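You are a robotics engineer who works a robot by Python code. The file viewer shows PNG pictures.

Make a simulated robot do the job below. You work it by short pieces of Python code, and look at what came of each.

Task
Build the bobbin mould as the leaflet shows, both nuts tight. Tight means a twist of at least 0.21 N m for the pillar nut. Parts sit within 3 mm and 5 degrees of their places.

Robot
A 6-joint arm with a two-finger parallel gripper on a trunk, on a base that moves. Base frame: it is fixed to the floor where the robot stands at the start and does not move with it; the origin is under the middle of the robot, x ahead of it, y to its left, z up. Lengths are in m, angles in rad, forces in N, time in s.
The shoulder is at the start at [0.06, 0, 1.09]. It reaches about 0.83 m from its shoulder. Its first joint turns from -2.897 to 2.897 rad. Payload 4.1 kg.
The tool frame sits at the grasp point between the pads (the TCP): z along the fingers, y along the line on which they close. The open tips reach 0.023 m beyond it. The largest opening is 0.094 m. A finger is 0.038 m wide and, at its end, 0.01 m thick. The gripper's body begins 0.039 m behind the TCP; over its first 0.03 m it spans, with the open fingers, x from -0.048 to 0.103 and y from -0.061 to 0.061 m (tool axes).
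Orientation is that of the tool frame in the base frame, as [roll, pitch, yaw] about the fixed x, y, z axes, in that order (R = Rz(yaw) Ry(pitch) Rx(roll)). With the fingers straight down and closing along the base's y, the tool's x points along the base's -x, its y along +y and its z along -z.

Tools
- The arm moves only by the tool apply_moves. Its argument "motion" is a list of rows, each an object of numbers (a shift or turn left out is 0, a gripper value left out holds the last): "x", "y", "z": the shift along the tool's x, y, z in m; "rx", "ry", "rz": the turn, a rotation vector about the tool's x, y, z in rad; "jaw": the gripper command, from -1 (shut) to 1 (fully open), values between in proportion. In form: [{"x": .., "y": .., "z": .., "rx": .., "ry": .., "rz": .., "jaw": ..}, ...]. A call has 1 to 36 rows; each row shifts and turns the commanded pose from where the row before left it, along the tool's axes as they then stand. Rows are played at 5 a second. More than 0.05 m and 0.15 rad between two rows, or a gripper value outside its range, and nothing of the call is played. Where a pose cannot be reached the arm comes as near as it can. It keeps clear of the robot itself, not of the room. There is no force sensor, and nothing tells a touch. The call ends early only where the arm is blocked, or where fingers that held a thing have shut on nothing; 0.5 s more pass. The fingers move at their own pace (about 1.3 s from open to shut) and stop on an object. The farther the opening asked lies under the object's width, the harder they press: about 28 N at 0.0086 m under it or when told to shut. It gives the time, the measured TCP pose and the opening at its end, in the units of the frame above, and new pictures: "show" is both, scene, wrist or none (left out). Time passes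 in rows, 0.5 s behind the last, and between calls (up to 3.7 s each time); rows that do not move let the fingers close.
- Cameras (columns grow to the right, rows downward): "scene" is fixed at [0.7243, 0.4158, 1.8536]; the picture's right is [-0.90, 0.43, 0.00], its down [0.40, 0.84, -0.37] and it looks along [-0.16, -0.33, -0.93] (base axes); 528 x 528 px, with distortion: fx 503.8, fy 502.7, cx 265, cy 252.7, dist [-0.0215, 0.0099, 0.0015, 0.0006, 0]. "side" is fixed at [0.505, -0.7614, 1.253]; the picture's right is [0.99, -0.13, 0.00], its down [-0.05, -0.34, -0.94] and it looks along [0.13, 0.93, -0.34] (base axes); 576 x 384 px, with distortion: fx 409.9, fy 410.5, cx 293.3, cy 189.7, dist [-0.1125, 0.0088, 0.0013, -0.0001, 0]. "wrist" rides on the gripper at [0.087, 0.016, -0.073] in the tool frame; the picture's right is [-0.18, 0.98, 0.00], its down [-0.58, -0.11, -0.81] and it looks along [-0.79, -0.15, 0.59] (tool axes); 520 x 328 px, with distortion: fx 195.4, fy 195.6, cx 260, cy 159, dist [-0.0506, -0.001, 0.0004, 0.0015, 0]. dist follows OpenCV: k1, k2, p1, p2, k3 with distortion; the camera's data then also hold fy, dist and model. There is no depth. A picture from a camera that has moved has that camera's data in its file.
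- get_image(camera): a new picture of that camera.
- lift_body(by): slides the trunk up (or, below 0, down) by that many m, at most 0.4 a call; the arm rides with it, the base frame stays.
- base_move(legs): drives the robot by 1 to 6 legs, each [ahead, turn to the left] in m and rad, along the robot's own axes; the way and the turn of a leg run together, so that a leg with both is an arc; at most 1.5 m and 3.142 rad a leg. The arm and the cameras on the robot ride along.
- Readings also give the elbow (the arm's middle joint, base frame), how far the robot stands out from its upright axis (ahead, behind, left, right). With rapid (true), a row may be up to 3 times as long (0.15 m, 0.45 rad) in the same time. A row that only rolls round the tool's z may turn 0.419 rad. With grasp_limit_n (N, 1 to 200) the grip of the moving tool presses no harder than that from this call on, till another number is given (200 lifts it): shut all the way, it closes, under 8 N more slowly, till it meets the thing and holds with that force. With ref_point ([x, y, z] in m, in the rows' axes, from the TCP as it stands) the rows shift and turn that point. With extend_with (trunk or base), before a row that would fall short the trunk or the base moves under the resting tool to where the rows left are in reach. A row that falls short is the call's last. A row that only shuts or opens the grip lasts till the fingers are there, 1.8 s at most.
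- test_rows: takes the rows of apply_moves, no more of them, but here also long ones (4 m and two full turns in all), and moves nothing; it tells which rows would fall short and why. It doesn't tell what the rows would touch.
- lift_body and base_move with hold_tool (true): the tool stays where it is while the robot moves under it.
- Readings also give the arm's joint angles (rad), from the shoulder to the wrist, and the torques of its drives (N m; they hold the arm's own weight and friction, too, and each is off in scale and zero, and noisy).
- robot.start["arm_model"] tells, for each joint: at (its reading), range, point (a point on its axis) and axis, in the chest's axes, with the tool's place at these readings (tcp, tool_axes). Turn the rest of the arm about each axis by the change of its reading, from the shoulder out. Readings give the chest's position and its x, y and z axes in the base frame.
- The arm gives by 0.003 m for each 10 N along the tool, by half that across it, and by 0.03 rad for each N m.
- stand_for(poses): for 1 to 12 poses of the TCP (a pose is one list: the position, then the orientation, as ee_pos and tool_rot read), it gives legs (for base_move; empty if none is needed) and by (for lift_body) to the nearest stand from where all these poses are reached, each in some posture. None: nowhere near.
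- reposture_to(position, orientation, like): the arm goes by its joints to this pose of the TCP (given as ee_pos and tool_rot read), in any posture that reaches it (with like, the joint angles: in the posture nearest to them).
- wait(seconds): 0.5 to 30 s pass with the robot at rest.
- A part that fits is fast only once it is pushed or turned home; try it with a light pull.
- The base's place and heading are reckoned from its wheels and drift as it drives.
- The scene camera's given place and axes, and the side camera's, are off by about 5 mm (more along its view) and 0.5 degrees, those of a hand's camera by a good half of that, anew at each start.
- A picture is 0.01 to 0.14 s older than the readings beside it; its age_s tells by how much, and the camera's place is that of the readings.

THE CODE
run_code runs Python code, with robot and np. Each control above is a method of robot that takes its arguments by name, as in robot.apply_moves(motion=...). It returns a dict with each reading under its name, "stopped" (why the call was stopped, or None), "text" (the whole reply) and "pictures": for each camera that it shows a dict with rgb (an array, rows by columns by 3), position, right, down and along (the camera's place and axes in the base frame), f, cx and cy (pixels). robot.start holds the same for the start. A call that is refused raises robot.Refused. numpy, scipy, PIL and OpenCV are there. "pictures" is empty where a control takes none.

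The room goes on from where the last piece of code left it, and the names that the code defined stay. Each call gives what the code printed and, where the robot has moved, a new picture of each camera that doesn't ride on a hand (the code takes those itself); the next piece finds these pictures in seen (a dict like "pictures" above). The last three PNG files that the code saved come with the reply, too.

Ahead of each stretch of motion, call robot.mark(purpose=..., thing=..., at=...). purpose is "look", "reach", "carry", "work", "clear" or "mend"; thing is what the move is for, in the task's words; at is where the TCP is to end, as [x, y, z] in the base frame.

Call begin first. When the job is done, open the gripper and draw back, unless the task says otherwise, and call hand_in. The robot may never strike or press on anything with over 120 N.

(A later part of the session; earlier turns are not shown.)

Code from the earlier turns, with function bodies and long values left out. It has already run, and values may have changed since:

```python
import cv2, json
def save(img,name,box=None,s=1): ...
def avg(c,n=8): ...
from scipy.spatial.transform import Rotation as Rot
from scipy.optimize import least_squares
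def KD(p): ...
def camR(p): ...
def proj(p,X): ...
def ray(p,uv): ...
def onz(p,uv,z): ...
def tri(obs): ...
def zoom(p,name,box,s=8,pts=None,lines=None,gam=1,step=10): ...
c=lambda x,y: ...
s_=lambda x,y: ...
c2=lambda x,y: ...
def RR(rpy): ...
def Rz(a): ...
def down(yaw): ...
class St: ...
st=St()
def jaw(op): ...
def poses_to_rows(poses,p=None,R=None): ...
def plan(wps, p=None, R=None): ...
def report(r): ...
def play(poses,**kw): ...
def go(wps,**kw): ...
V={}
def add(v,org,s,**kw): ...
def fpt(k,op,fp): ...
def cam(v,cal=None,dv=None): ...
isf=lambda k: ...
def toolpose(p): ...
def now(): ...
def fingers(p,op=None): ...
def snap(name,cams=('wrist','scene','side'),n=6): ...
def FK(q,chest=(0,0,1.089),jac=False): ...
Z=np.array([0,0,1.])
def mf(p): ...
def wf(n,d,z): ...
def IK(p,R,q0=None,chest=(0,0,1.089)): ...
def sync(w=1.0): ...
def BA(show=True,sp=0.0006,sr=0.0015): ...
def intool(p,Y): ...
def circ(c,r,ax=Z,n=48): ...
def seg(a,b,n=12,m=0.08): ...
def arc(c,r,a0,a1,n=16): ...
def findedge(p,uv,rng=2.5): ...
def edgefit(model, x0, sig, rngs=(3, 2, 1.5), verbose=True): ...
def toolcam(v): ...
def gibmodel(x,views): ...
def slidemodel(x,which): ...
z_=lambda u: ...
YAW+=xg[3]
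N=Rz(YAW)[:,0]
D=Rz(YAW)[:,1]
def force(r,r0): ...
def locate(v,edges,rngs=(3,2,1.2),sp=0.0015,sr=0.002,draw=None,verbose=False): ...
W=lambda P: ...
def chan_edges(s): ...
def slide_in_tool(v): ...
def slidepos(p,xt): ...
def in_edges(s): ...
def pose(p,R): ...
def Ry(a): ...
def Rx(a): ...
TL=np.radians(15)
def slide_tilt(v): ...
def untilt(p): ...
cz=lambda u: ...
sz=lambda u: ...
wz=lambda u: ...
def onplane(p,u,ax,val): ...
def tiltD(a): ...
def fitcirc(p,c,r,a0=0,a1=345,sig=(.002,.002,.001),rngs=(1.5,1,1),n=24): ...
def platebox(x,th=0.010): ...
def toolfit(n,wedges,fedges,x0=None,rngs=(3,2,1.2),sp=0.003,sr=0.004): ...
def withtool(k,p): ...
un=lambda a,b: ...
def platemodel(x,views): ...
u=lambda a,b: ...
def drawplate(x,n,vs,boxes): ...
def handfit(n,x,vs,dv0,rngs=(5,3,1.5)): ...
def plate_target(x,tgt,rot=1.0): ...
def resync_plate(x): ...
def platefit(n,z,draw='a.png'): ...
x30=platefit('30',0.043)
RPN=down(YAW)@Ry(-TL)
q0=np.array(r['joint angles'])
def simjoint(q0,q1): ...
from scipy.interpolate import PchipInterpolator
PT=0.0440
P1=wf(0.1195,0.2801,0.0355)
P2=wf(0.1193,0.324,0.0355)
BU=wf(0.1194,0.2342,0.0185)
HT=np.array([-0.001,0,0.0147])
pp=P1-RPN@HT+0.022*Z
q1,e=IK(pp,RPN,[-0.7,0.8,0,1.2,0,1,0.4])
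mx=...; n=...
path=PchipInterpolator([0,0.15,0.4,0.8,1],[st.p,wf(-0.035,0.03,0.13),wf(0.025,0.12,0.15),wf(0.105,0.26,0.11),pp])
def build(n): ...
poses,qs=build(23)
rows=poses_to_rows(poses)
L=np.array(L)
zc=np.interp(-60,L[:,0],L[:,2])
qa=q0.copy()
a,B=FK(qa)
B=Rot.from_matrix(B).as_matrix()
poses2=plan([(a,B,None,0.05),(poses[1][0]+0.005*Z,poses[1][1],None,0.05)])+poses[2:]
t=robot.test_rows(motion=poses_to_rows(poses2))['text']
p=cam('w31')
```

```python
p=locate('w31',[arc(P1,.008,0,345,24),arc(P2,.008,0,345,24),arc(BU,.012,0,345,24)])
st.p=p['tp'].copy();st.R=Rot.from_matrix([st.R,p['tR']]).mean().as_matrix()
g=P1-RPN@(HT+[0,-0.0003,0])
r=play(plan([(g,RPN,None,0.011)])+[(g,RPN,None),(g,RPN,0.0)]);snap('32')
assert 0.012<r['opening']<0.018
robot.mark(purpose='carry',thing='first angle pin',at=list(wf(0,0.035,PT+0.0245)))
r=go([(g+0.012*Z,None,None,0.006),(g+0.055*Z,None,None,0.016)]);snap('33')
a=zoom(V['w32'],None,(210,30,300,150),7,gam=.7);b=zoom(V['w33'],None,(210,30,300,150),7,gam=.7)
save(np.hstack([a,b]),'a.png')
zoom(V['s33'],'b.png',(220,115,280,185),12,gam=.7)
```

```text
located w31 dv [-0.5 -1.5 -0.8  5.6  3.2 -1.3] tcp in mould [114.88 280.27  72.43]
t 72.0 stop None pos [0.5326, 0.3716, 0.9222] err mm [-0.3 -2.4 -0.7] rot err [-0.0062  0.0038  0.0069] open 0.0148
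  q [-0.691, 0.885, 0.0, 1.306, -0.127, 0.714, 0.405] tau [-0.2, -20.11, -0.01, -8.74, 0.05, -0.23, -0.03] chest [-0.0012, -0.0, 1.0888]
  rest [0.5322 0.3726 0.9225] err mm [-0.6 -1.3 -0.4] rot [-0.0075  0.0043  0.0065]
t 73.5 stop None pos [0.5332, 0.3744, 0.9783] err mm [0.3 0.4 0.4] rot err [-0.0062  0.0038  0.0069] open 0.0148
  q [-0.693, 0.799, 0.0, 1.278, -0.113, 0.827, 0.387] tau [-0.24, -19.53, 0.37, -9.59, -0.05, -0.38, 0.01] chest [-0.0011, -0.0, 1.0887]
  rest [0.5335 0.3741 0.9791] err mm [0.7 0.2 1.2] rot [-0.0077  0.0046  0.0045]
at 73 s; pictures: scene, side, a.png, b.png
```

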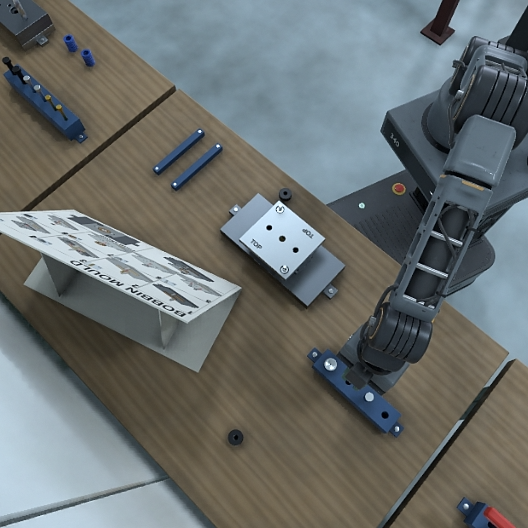

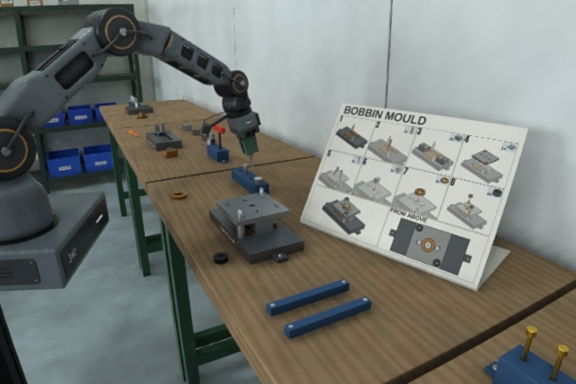

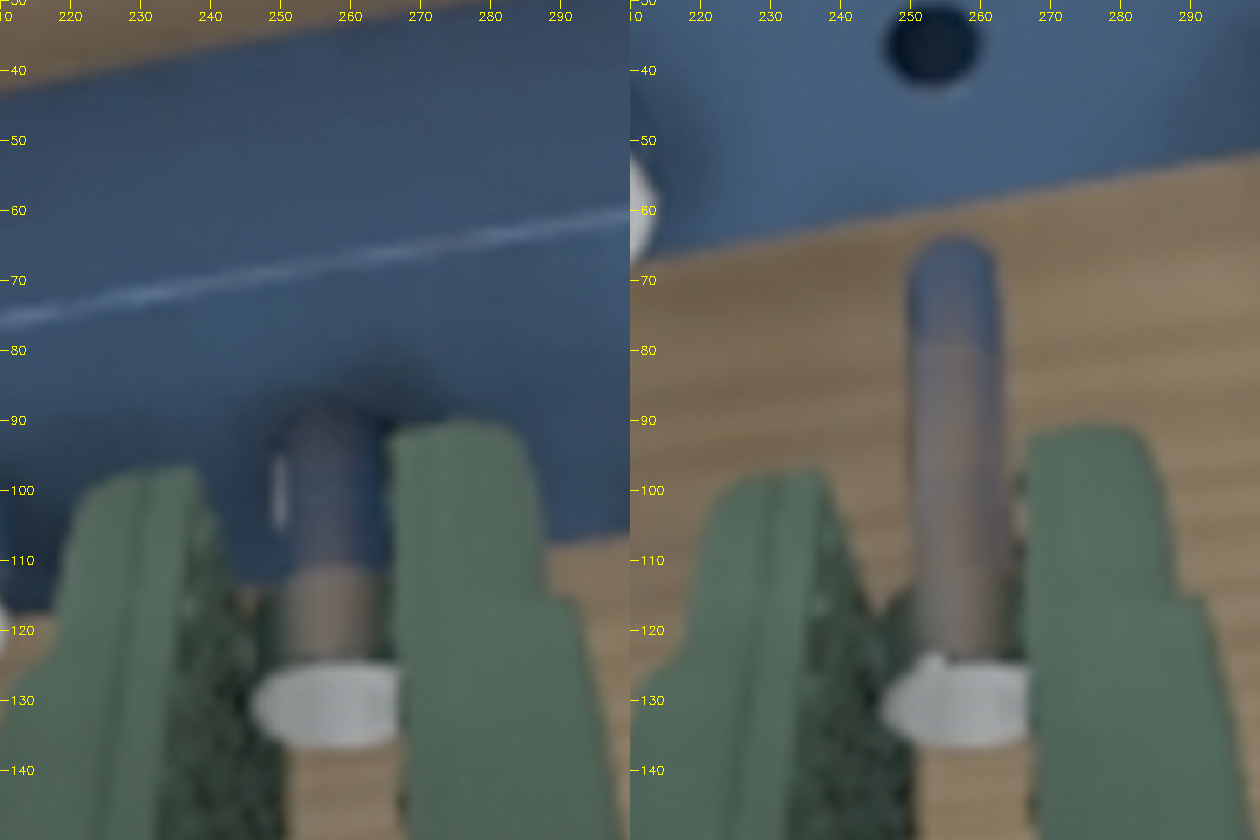

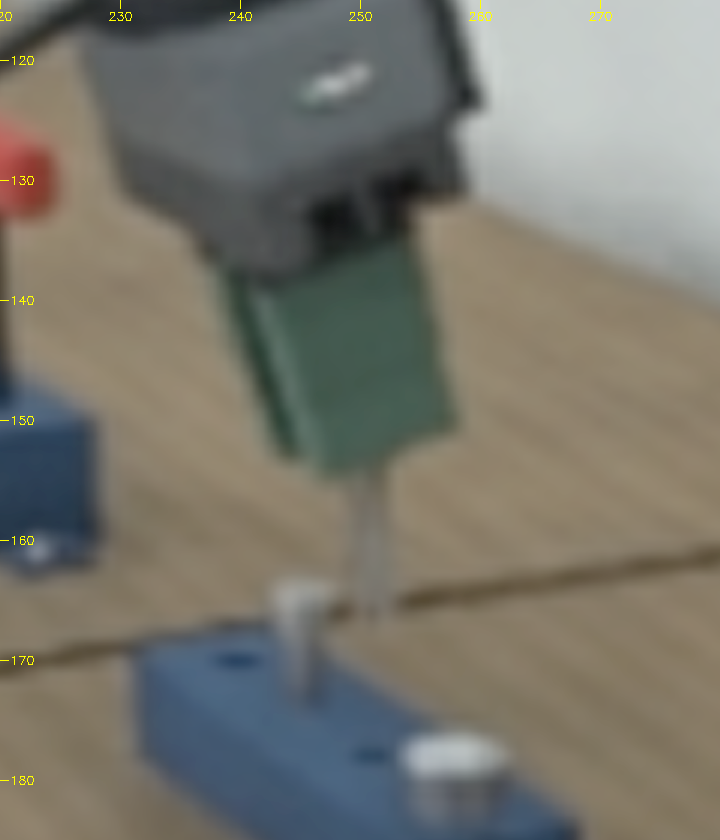

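```python
def pinaxis(x): 
    a=np.array([np.sin(x[3]),x[4],np.cos(x[3])]);return a/np.linalg.norm(a)
def cyl_sil(p,a,b,r,n=14):
    ax=(b-a)/np.linalg.norm(b-a);w=p['position']-a;w=w-ax*(w@ax);d=np.linalg.norm(w);w/=d;u=np.cross(ax,w);c_=r/d
    return [seg(a+r*(c_*w+s*np.sqrt(1-c_*c_)*u),b+r*(c_*w+s*np.sqrt(1-c_*c_)*u),n,0) for s in(-1,1)]
def arc3(p,c_,ax,r,a0,a1,n=16):
    w=p['position']-c_;w=w-ax*(w@ax);w/=np.linalg.norm(w);u=np.cross(ax,w);t=np.radians(np.linspace(a0,a1,n))[:,None]
    return c_+r*(np.cos(t)*w+np.sin(t)*u)
def pinmodel(q,x):
    H=x[:3];a=pinaxis(x);L=x[5];r=x[6]
    return [(q,e) for e in [arc3(q,H,a,.008,160,380,24),arc3(q,H+a*(L-0.0005),a,r-0.0002,-50,50,8)]+cyl_sil(q,H+a*.016,H+a*(L-.003),r)]
def pinfit(v,x0,sig):
    q=toolcam(v);x=edgefit(lambda x:pinmodel(q,x),x0,sig,(3,2,1.2));return x
q=toolcam('w33')
xpin=pinfit('w33',[-0.001,-0.0002,0.0142,TL-0.006,0,0.046,0.005],[.001,.001,.0005,.003,.02,.004,.0005])
zoom(q,'b.png',(210,30,300,150),7,gam=.7,lines=[proj(*m) for m in pinmodel(q,xpin)])
def pin_pose(s,xpin,back):
    # tool pose with the pin on the hole's axis, its tip 'back' before the plate's top
    ax=np.sin(TL)*s*D-np.cos(TL)*Z;R=down(YAW-s*np.pi/2)
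    tip=wf(0,s*0.0363-0.0001,PT)-back*ax
    return tip-R@(xpin[:3]+pinaxis(xpin)*xpin[5]),R,ax
a,R,ax=pin_pose(1,xpin,0.006);print(mf(a)*1e3)
r=go([(wf(0.075,0.19,0.135),down(YAW-0.5)@Ry(-TL*.67),None,0.04),(a-0.016*ax,R,None,0.035),(a,None,None,0.008)]);snap('34')
p=cam('w34');zoom(p,'a.png',(100,0,420,200),4,gam=.7,step=20,lines=[proj(p,W(arc((0,d,PT),r_,0,360,30))) for d,r_ in[(.0363,.0055),(0,.0065),(-.0363,.0055)]]+[proj(*m) for m in platemodel(x30,[(p,'nfrl')])])
```

```text
fit [-0.0028  0.0002  0.0154  0.2582  0.0012  0.0511  0.005 ] 
 sd [0.0012 0.0003 0.0011 0.0042 0.0041 0.0009 0.0001] rms px 0.2950547827532202
[ -0.2416  24.4231 114.6263]
t 76.6 stop None pos [0.5173, 0.0934, 0.9877] err mm [ 0.3 -0.4 -0.4] rot err [-0.0078  0.0008  0.0037] open 0.0148
  q [-0.204, 0.501, 0.0, 1.742, -0.01, 0.901, 1.41] tau [-0.32, -16.53, 0.24, -8.23, 0.13, -0.05, -0.02] chest [-0.0011, -0.0001, 1.0888]
  rest [0.5186 0.0929 0.989 ] err mm [ 1.6 -0.9  0.9] rot [-0.0094 -0.0016  0.0055]
at 77 s; pictures: scene, side, b.png, a.png
```

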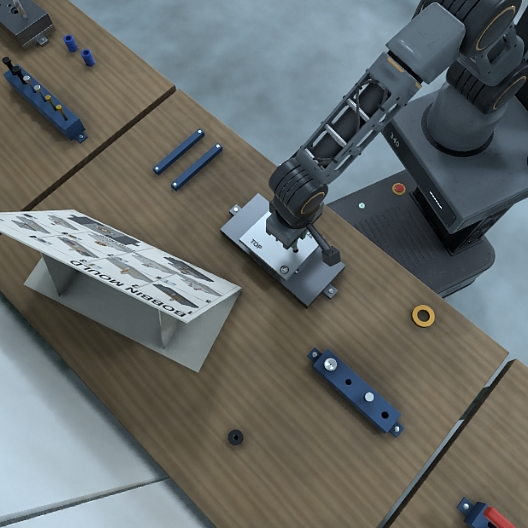

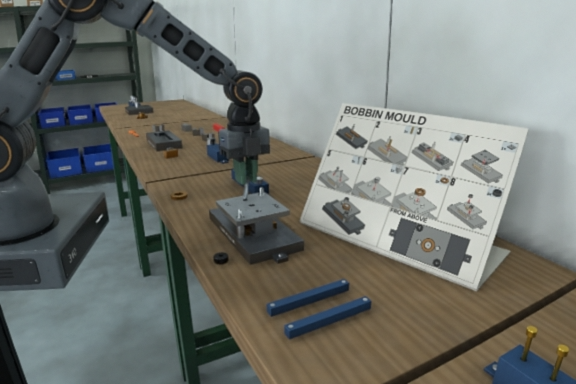

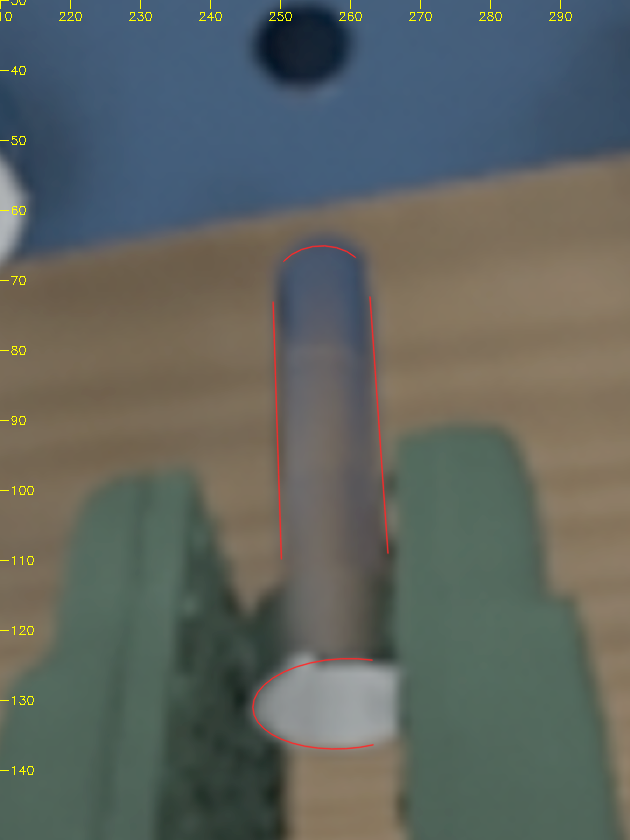

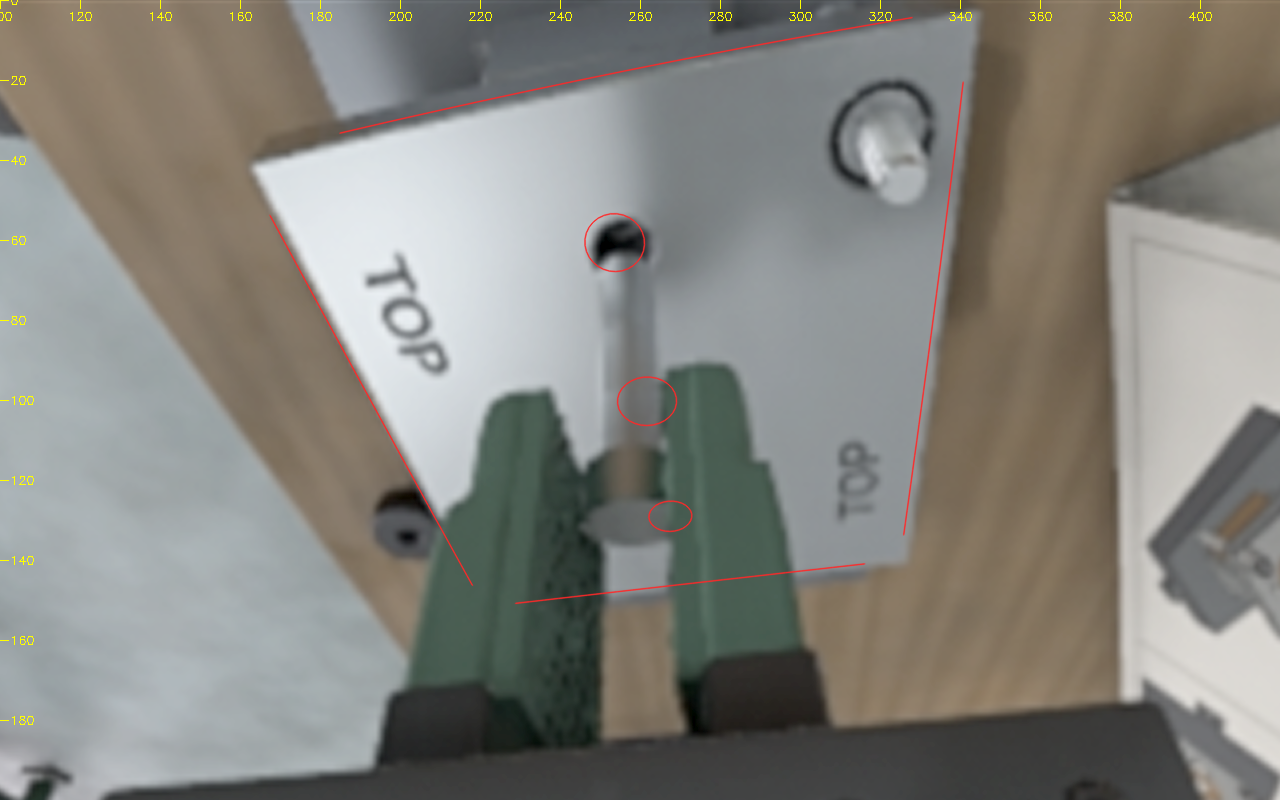

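```python
def plate_edges(s):
    return [W(e) for e in [seg((-.058,s*.064,PT),(.058,s*.064,PT),24),seg((s*.0598,-s*.06,PT),(s*.0598,s*.06,PT),24),seg((-s*.0598,-s*.015,PT),(-s*.0598,s*.06,PT),18),seg((s*.036,-s*.064,PT),(s*.058,-s*.064,PT),8)]]
p=locate('w34',plate_edges(1),(4,2,1.2))
def pinlines(p,k,x):
    q=withtool(k,p);H=p['tp']+p['tR']@x[:3];a=p['tR']@pinaxis(x)
    return [proj(q,e) for e in cyl_sil(q,H+.008*a,H+x[5]*a,.005)+[circ(H+x[5]*a,.0045,a),W(arc((0,np.sign(mf(H)[1])*.0363,PT),.0055,0,360,30))]]
def showpin(n,p,x):
    ims=[]
    for k,hw in [('w',22),('c',14),('s',14)]:
        q=withtool(k+n,p);u=proj(q,p['tp']+p['tR']@(x[:3]+pinaxis(x)*x[5]))[0];b=(u[0]-hw,u[1]-hw,u[0]+hw,u[1]+hw);s=220/hw
        ims.append(np.vstack([cv2.resize(zoom(q,None,b,s,lines=l),(440,440)) for l in (None,pinlines(p,k+n,x))]))
    save(np.hstack(ims),'a.png')
    print('tip',np.round(mf(p['tp']+p['tR']@(x[:3]+pinaxis(x)*x[5]))*1e3,2),'axis',Rz(YAW).T@p['tR']@pinaxis(x))
showpin('34',p,xpin)
s33=cam('s33');print('tip seen in the rack picture',onplane(s33,(251,166),1,0.375),cam('w33')['tp']+cam('w33')['tR']@xpin[:3])
```

```text
located w34 dv [-2.3  0.5 -0.7  1.2 -5.1 -7.6] tcp in mould [ -1.04  24.35 114.78]
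tip [-0.57 33.91 49.85] axis [ 0.0049  0.2455 -0.9694]
tip seen in the rack picture [0.5377 0.375  0.9152] [0.5397 0.3766 0.9649]
at 77 s; pictures: a.png
```

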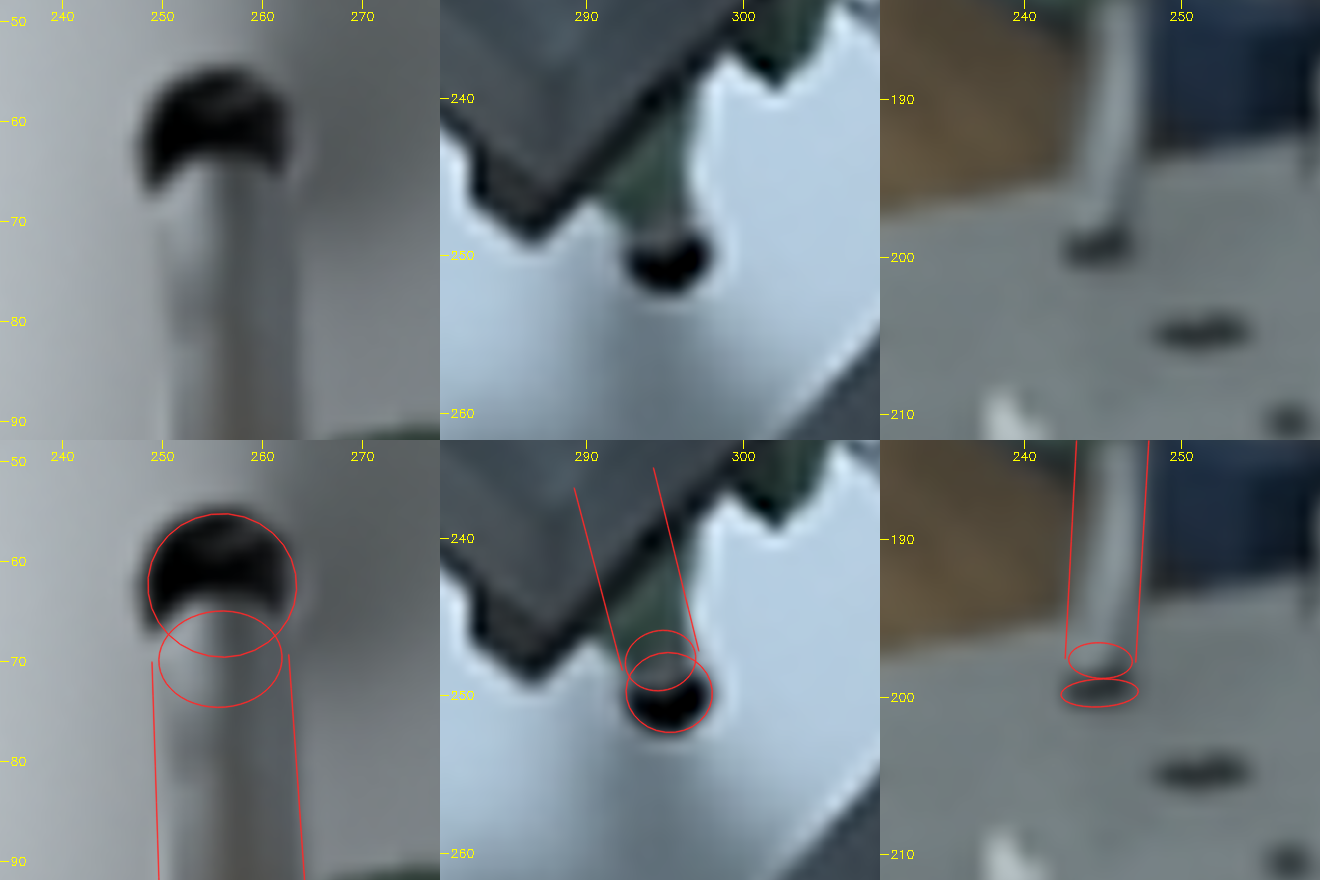

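```python
st.p=p['tp'].copy();r0=st.last
tipw=p['tp']+p['tR']@(xpin[:3]+pinaxis(xpin)*xpin[5]);C_=Rot.from_rotvec(0.009*N).as_matrix()
a=tipw+C_@(st.p-tipw)+0.0002*N+0.0002*D
robot.mark(purpose='work',thing='first angle pin',at=list(a+0.0476*ax))
r=go([(a+0.004*ax,C_@st.R,None,0.004),(a+0.013*ax,None,None,0.003)]);F=force(r,r0);snap('35')
p=locate('w35',plate_edges(1),(4,2,1.2));showpin('35',p,xpin)
def headshift(a,b,box=(244,108,268,140)):
    A,B=[V[k]['rgb'][box[1]:box[3],box[0]:box[2]] for k in (a,b)]
    save(np.hstack([zoom(V[k],None,(225,45,290,150),8,gam=.7) for k in (a,b)]),'b.png')
headshift('w34','w35')
```

```text
t 77.9 stop None pos [0.5177, 0.0958, 0.9758] err mm [ 2.3 -0.5  0.2] rot err [-0.0069  0.0012  0.0047] open 0.0148
  q [-0.206, 0.525, 0.0, 1.745, 0.003, 0.876, 1.403] tau [-0.86, -15.99, 0.07, -9.18, 0.24, -0.21, 0.08] chest [-0.0013, -0.0002, 1.0888]
  push (n,d,z) N [1.4 0.8 0.4] dtau [-0.54  0.54 -0.17 -0.95  0.11 -0.16  0.1 ]
  rest [0.5181 0.0957 0.9758] err mm [ 2.8 -0.6  0.2] rot [-0.0067  0.0024  0.0041]
  located w35 dv [ -2.6   0.    0.2   1.7 -10.9  -5.1] tcp in mould [ -0.88  26.72 102.47]
tip [-0.23 37.03 37.66] axis [ 0.0074  0.2565 -0.9665]
at 78 s; pictures: scene, side, a.png, b.png
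```

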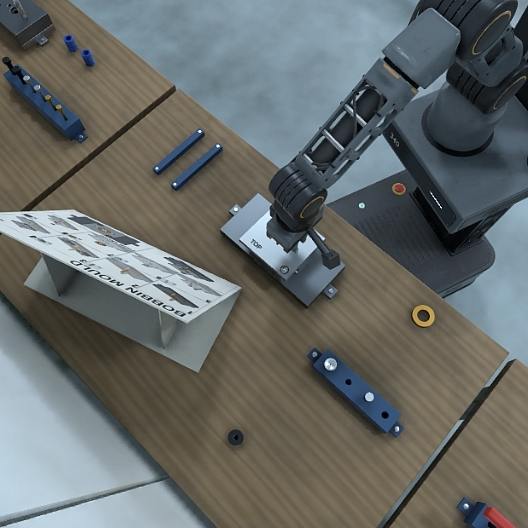

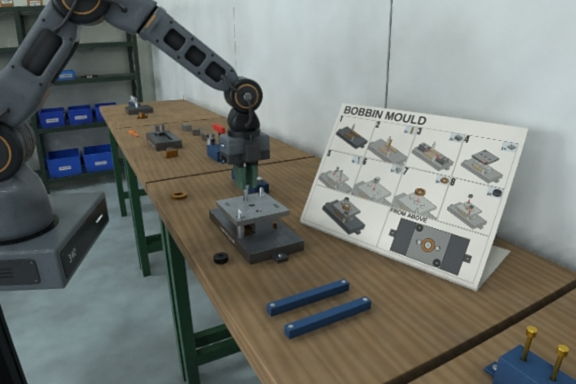

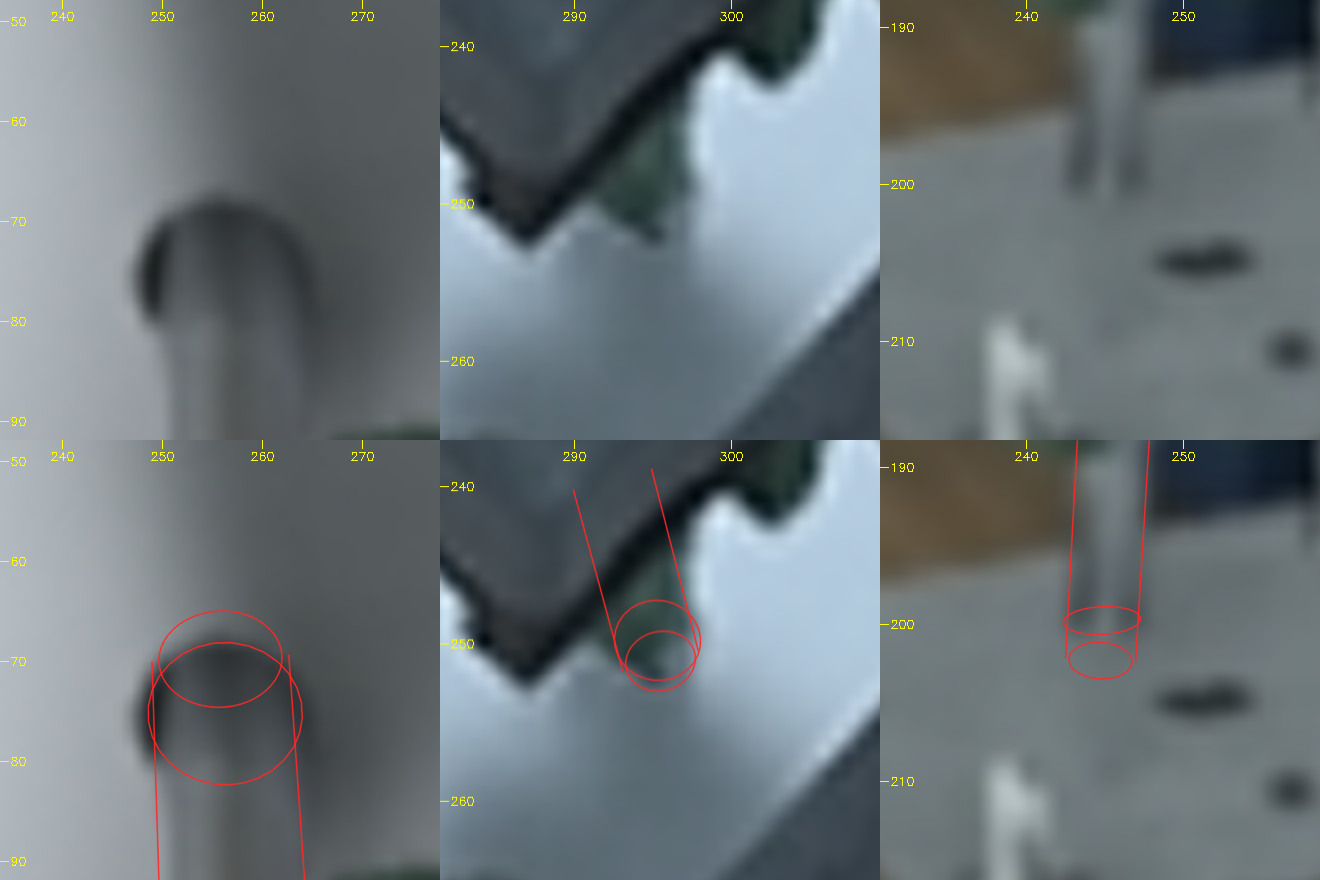

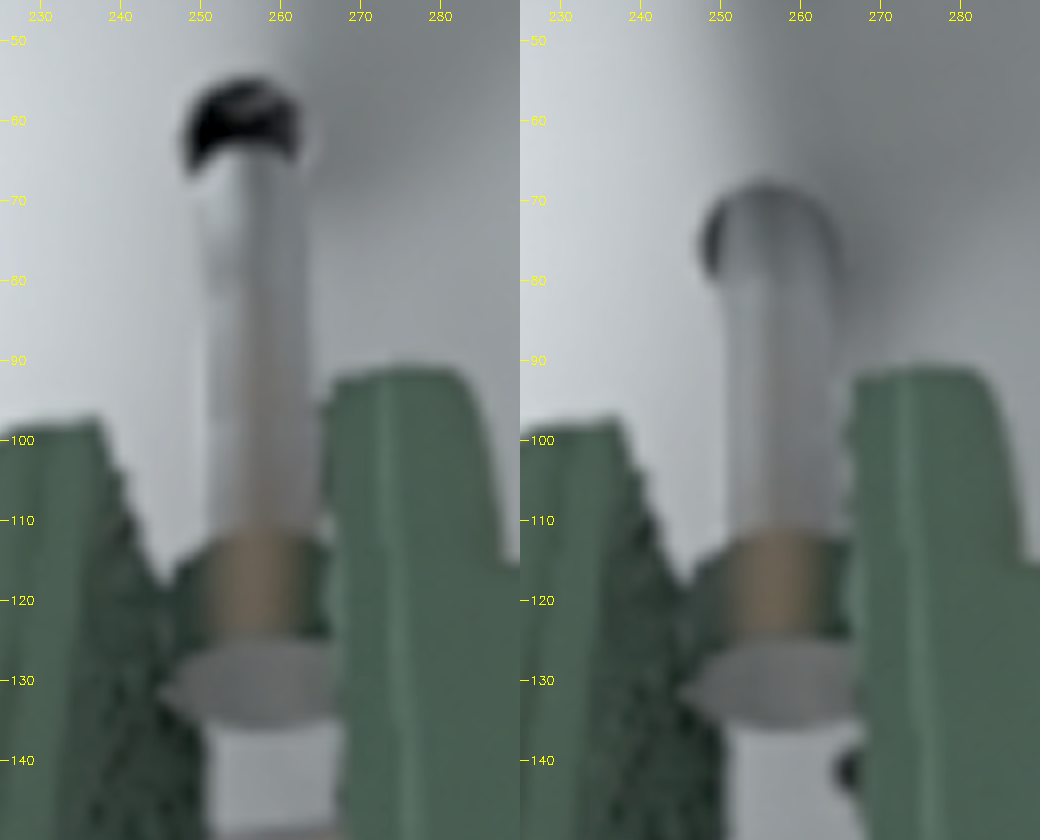

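```python
r0=st.last;a=st.p-0.0004*N
r=go([(a+0.009*ax,None,None,0.003),(a+0.029*ax,None,None,0.006),(a+0.0358*ax,None,None,0.0035)]);F=force(r,r0);snap('36')
def plate_edges2(s):
    return [W(e) for e in [seg((-.058,s*.064,PT),(.058,s*.064,PT),24),seg((s*.0598,-s*.02,PT),(s*.0598,s*.02,PT),12),seg((-s*.0598,s*.0,PT),(-s*.0598,s*.06,PT),18)]]
p=locate('w36',plate_edges2(1),(5,2,1.2),draw='a.png');headshift('w35','w36')
```

```text
t 80.3 stop None pos [0.5144, 0.1035, 0.9436] err mm [ 2.7 -1.3  2.6] rot err [-0.0077 -0.0023  0.0057] open 0.0148
  q [-0.225, 0.579, 0.0, 1.772, 0.002, 0.789, 1.424] tau [-1.33, -15.09, 0.25, -5.34, 0.45, 0.34, -0.03] chest [-0.0012, -0.0003, 1.0888]
  push (n,d,z) N [-3.9  1.8 -5.1] dtau [-0.47  0.9   0.18  3.84  0.21  0.55 -0.11]
  rest [0.5147 0.1054 0.9434] err mm [3.  0.6 2.4] rot [-0.008  -0.0018  0.0045]
  located w36 dv [-1.7 -1.  -0.4  2.1 -1.2 -9. ] tcp in mould [-0.18 35.79 69.6 ]
at 80 s; pictures: scene, side, a.png, b.png
```

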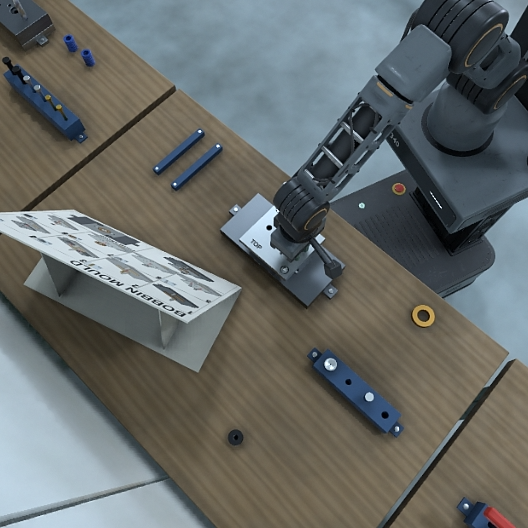

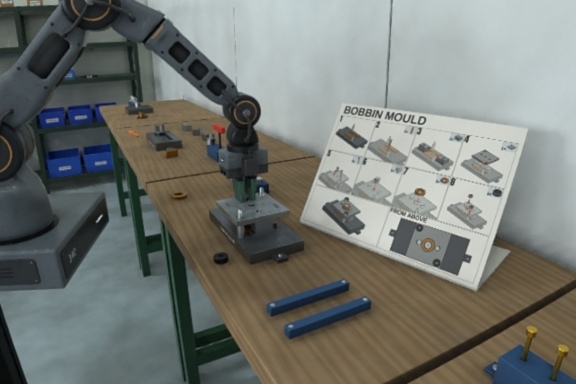

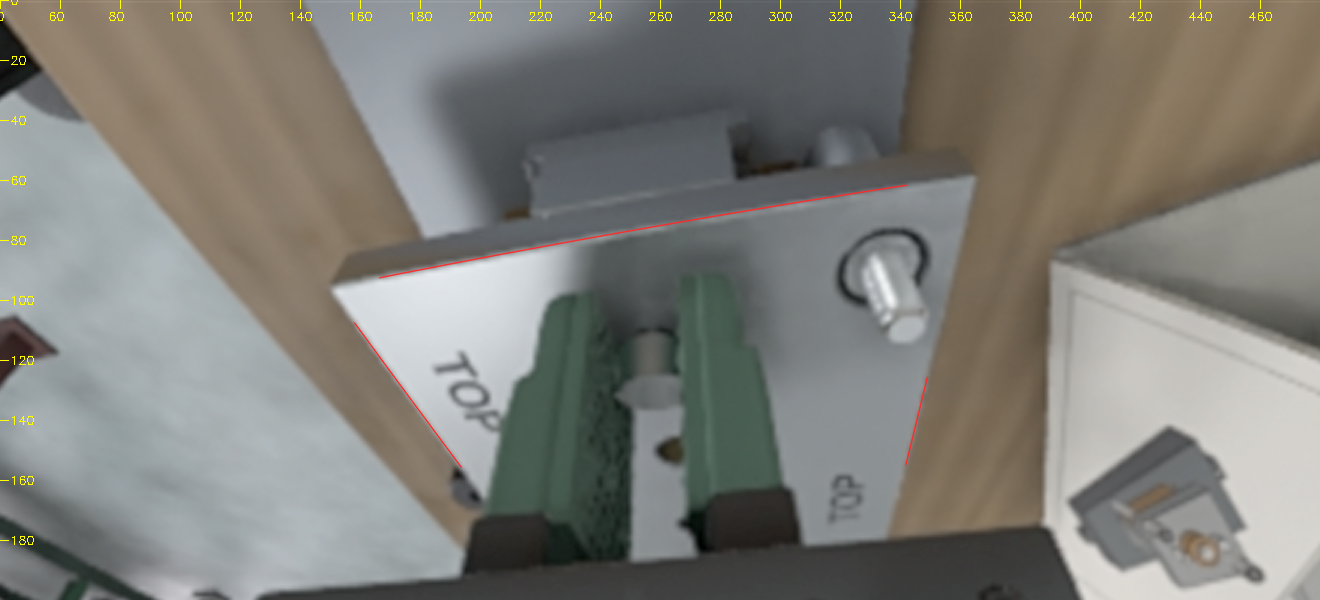

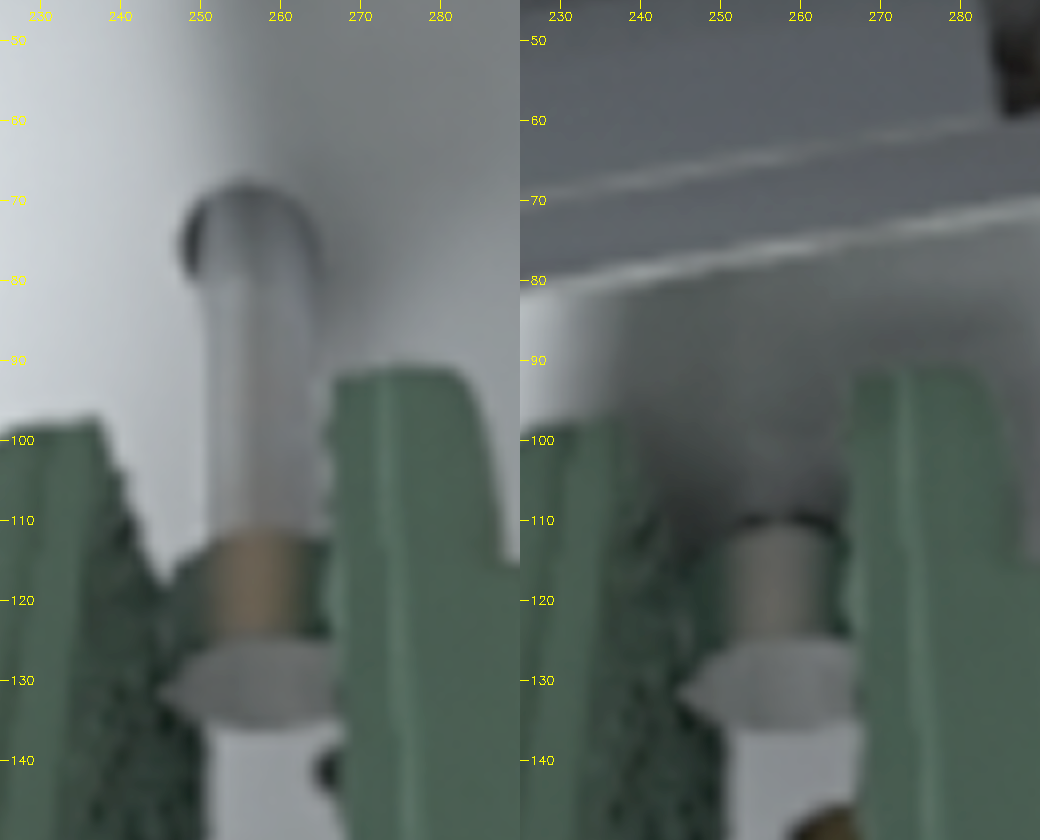

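```python
st.p=wf(-0.0002,0.036,0.0678)
robot.mark(purpose='clear',thing='first angle pin',at=list(wf(0,0.04,0.10)))
r=play([(st.p,st.R,0.031)]+plan([(wf(0,0.037,0.10),None,None,0.02)]))
robot.mark(purpose='reach',thing='second angle pin',at=list(P2-RPN@HT))
pp=P2-RPN@HT+0.022*Z
r=go([(pp+0.025*Z-0.025*D,RPN,None,0.04),(pp,None,None,0.018)]);snap('37')
p=locate('w37',[arc(P2,.008,0,345,24),arc(BU,.012,0,345,24)],draw='a.png')
zoom(V['s37'],'b.png',(205,165,300,260),9)
```

```text
t 81.8 stop None pos [0.5133, 0.1051, 0.9738] err mm [ 0.6 -0.5  0.4] rot err [-0.0069 -0.0044  0.0057] open 0.0305
  q [-0.227, 0.52, 0.0, 1.761, 0.002, 0.86, 1.426] tau [-0.27, -16.12, 0.28, -8.09, 0.09, 0.16, 0.01] chest [-0.0012, -0.0001, 1.0887]
t 84.9 stop None pos [0.5163, 0.4145, 0.9426] err mm [-0.8 -0.1 -2.3] rot err [-0.0082  0.0009  0.0011] open 0.0305
  q [-0.768, 0.897, 0.0, 1.213, -0.147, 0.799, 0.489] tau [-0.02, -20.84, -0.06, -8.72, 0.11, -0.32, -0.04] chest [-0.0012, -0.0002, 1.0888]
  rest [0.5162 0.415  0.9428] err mm [-0.9  0.4 -2.1] rot [-0.0072 -0.0007  0.0017]
  located w37 dv [-1.5 -0.9  1.2  7.4  1.  -0.1] tcp in mould [112.02 324.37  70.57]
at 85 s; pictures: scene, side, a.png, b.png
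```

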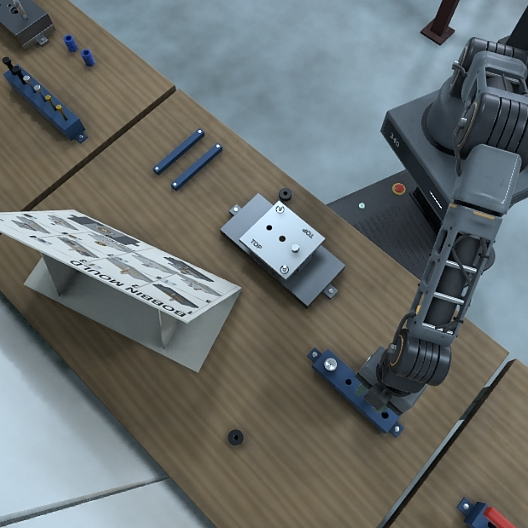

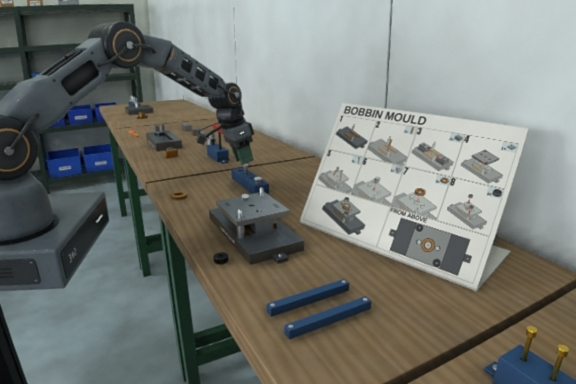

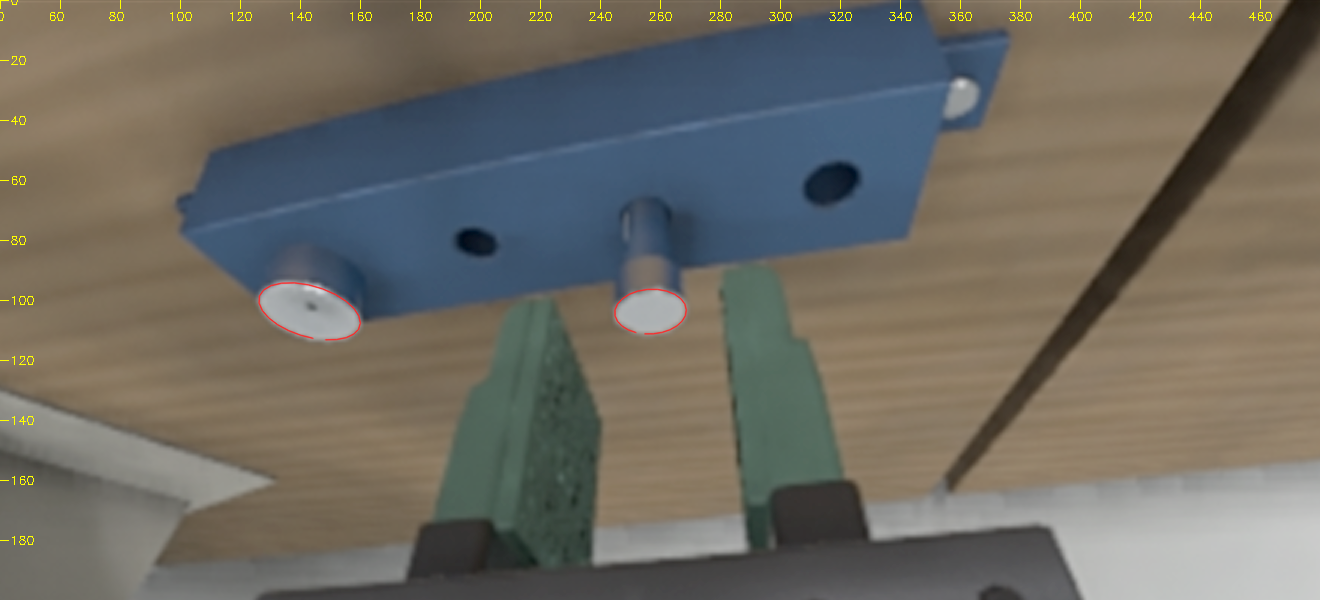

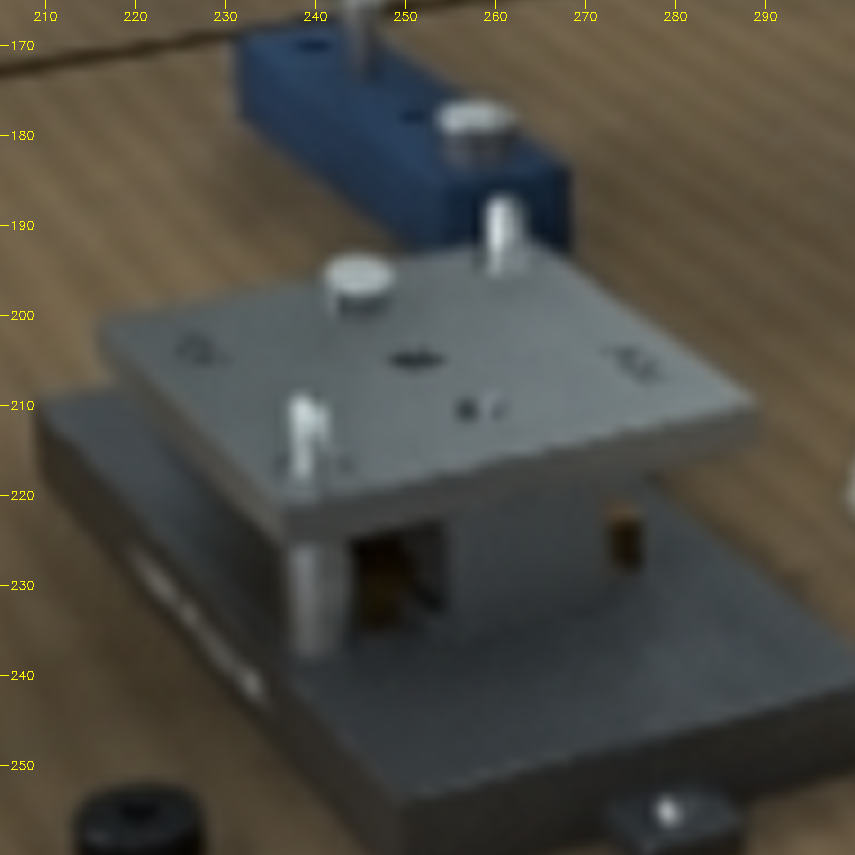

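```python
st.p=p['tp'].copy()
g=P2-RPN@(HT+[-0.0005,-0.0003,0.0003])
r=play(plan([(g,RPN,None,0.011)])+[(g,RPN,None),(g,RPN,0.0)]);snap('38')
assert 0.012<r['opening']<0.018
q=toolcam('w38')
xh=edgefit(lambda x:pinmodel(q,np.r_[x,xpin[3:]])[:1],xpin[:3],[.001,.0005,.0007],(3,2,1.2))
xpin2=np.r_[xh,xpin[3:]];xpin2[3]+=0.008
a,R,ax=pin_pose(-1,xpin2,0.006)
robot.mark(purpose='carry',thing='second angle pin',at=list(wf(0,-0.036,PT+0.025)))
r=go([(g+0.012*Z,None,None,0.006),(g+0.055*Z,None,None,0.016),(wf(0.07,0.21,0.145),down(YAW+0.45)@Ry(-TL*.67),None,0.04),(a-0.022*ax,R,None,0.035),(a,None,None,0.008)]);snap('39')
p=locate('w39',plate_edges(-1),(5,2,1.2),draw='b.png');showpin('39',p,xpin2)
```

```text
t 86.6 stop None pos [0.5174, 0.4152, 0.9226] err mm [ 0.9  0.5 -0.4] rot err [-0.0082  0.0009  0.0011] open 0.0146
  q [-0.764, 0.939, 0.0, 1.204, -0.152, 0.768, 0.492] tau [-0.35, -20.84, 0.13, -8.87, 0.03, -0.2, 0.04] chest [-0.0012, -0.0, 1.0888]
  rest [0.5177 0.4143 0.9229] err mm [ 1.2 -0.4 -0.1] rot [-0.0101  0.0009  0.0028]
fit [-0.003   0.0001  0.0164] 
 sd [0.0007 0.0002 0.0007] rms px 0.3151082006330131
t 91.1 stop None pos [0.5395, 0.0495, 0.9914] err mm [4.7 1.1 2.4] rot err [-0.0067 -0.002   0.0033] open 0.0146
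  q [-0.105, 0.532, 0.0, 1.682, -0.007, 0.925, -1.833] tau [-0.41, -16.72, 0.47, -8.16, 0.02, 0.01, 0.04] chest [-0.0013, -0.0001, 1.0888]
  rest [0.538  0.0491 0.9911] err mm [3.2 0.7 2.1] rot [-0.0031 -0.0036  0.0044]
  located w39 dv [-1.4  0.7 -0.7  4.8  1.  -0.5] tcp in mould [  2.39 -23.68 116.96]
tip [  2.43 -34.1   51.24] axis [ 0.0027 -0.2624 -0.965 ]
at 91 s; pictures: scene, side, b.png, a.png
```

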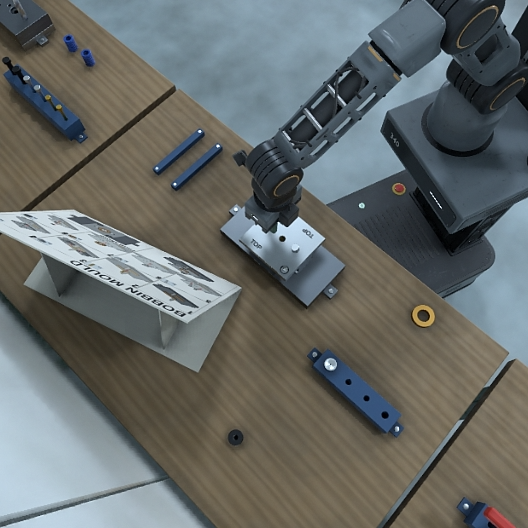

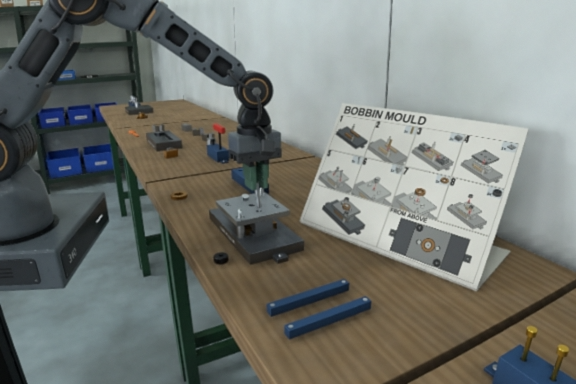

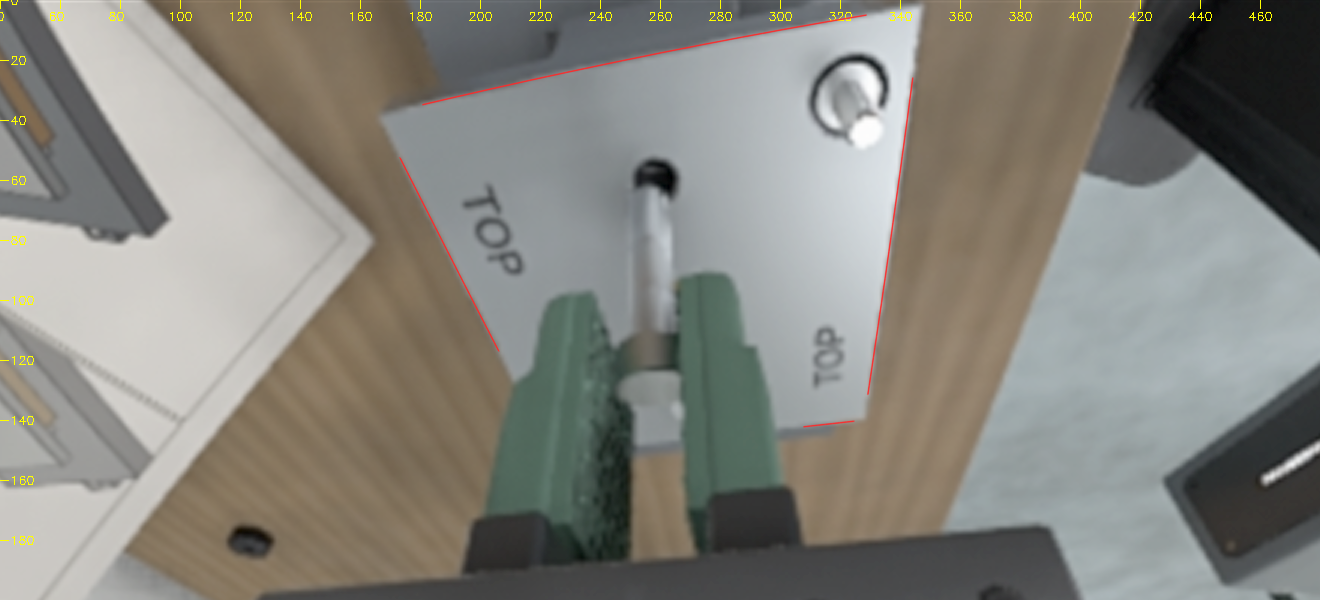

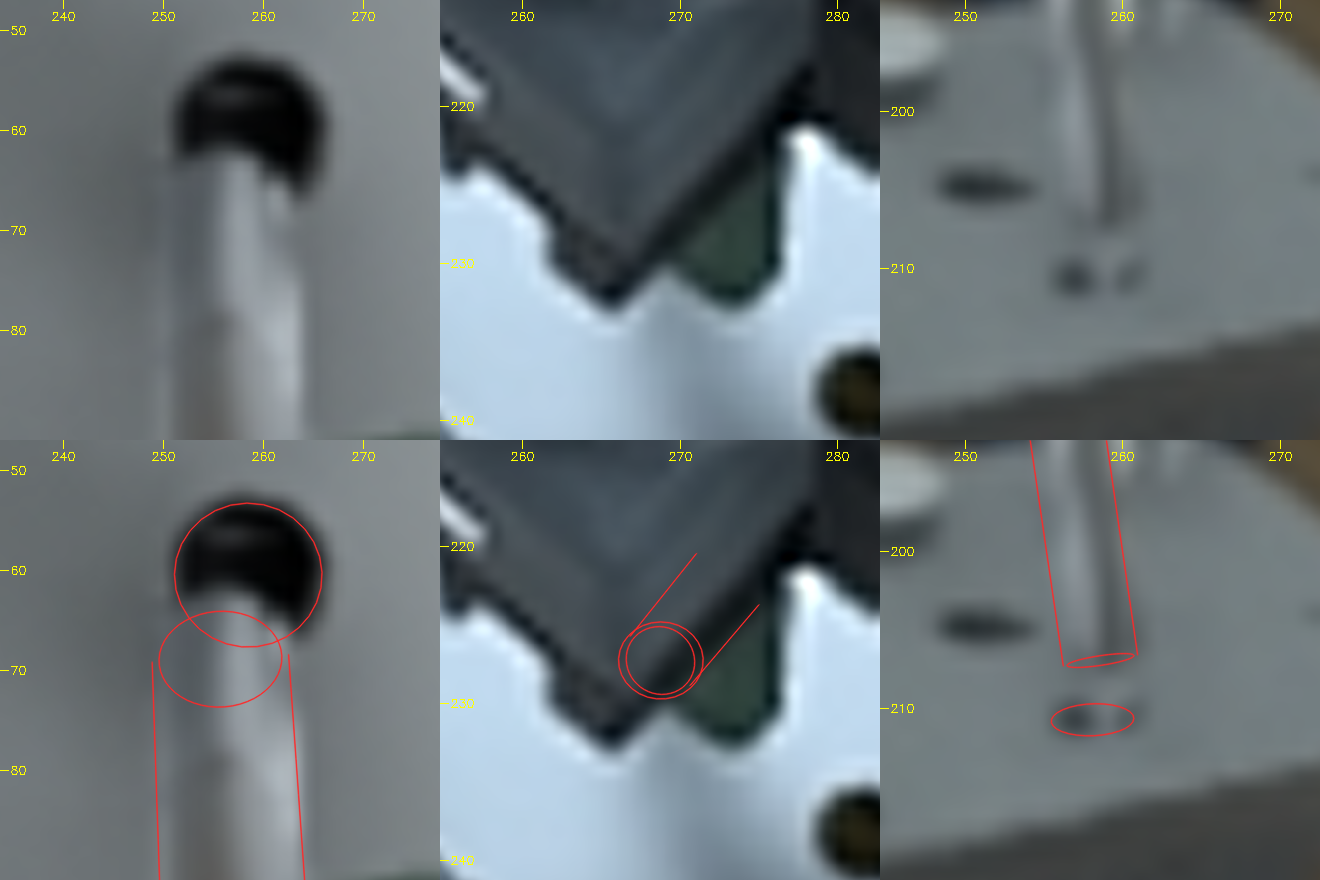

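```python
st.p=p['tp'].copy();r0=st.last
a=st.p-0.0019*N+0.0004*D
robot.mark(purpose='work',thing='second angle pin',at=list(a+0.049*ax))
r=go([(a+0.002*ax,None,None,0.004),(a+0.0145*ax,None,None,0.003)]);F=force(r,r0);snap('40')
p=locate('w40',plate_edges(-1),(4,2,1.2));showpin('40',p,xpin2);headshift('w39','w40')
```

```text
t 92.5 stop None pos [0.5376, 0.0467, 0.9764] err mm [ 1.5  0.7 -0. ] rot err [-0.0056  0.0006  0.0033] open 0.0146
  q [-0.098, 0.553, 0.0, 1.695, -0.005, 0.894, -1.838] tau [-0.27, -16.67, 0.2, -8.61, -0.08, -0.29, -0.01] chest [-0.0012, -0.0001, 1.0887]
  push (n,d,z) N [ 1.5 -0.9 -0.5] dtau [ 0.14  0.05 -0.27 -0.45 -0.1  -0.3  -0.05]
  rest [0.537  0.0465 0.9759] err mm [ 0.9  0.5 -0.5] rot [-0.0021 -0.0002  0.0031]
  located w40 dv [-0.9  0.6  0.7  3.9  0.1  1.5] tcp in mould [  0.93 -25.97 103.18]
tip [  0.82 -36.33  37.45] axis [ 0.0008 -0.2614 -0.9652]
at 93 s; pictures: scene, side, a.png, b.png
```

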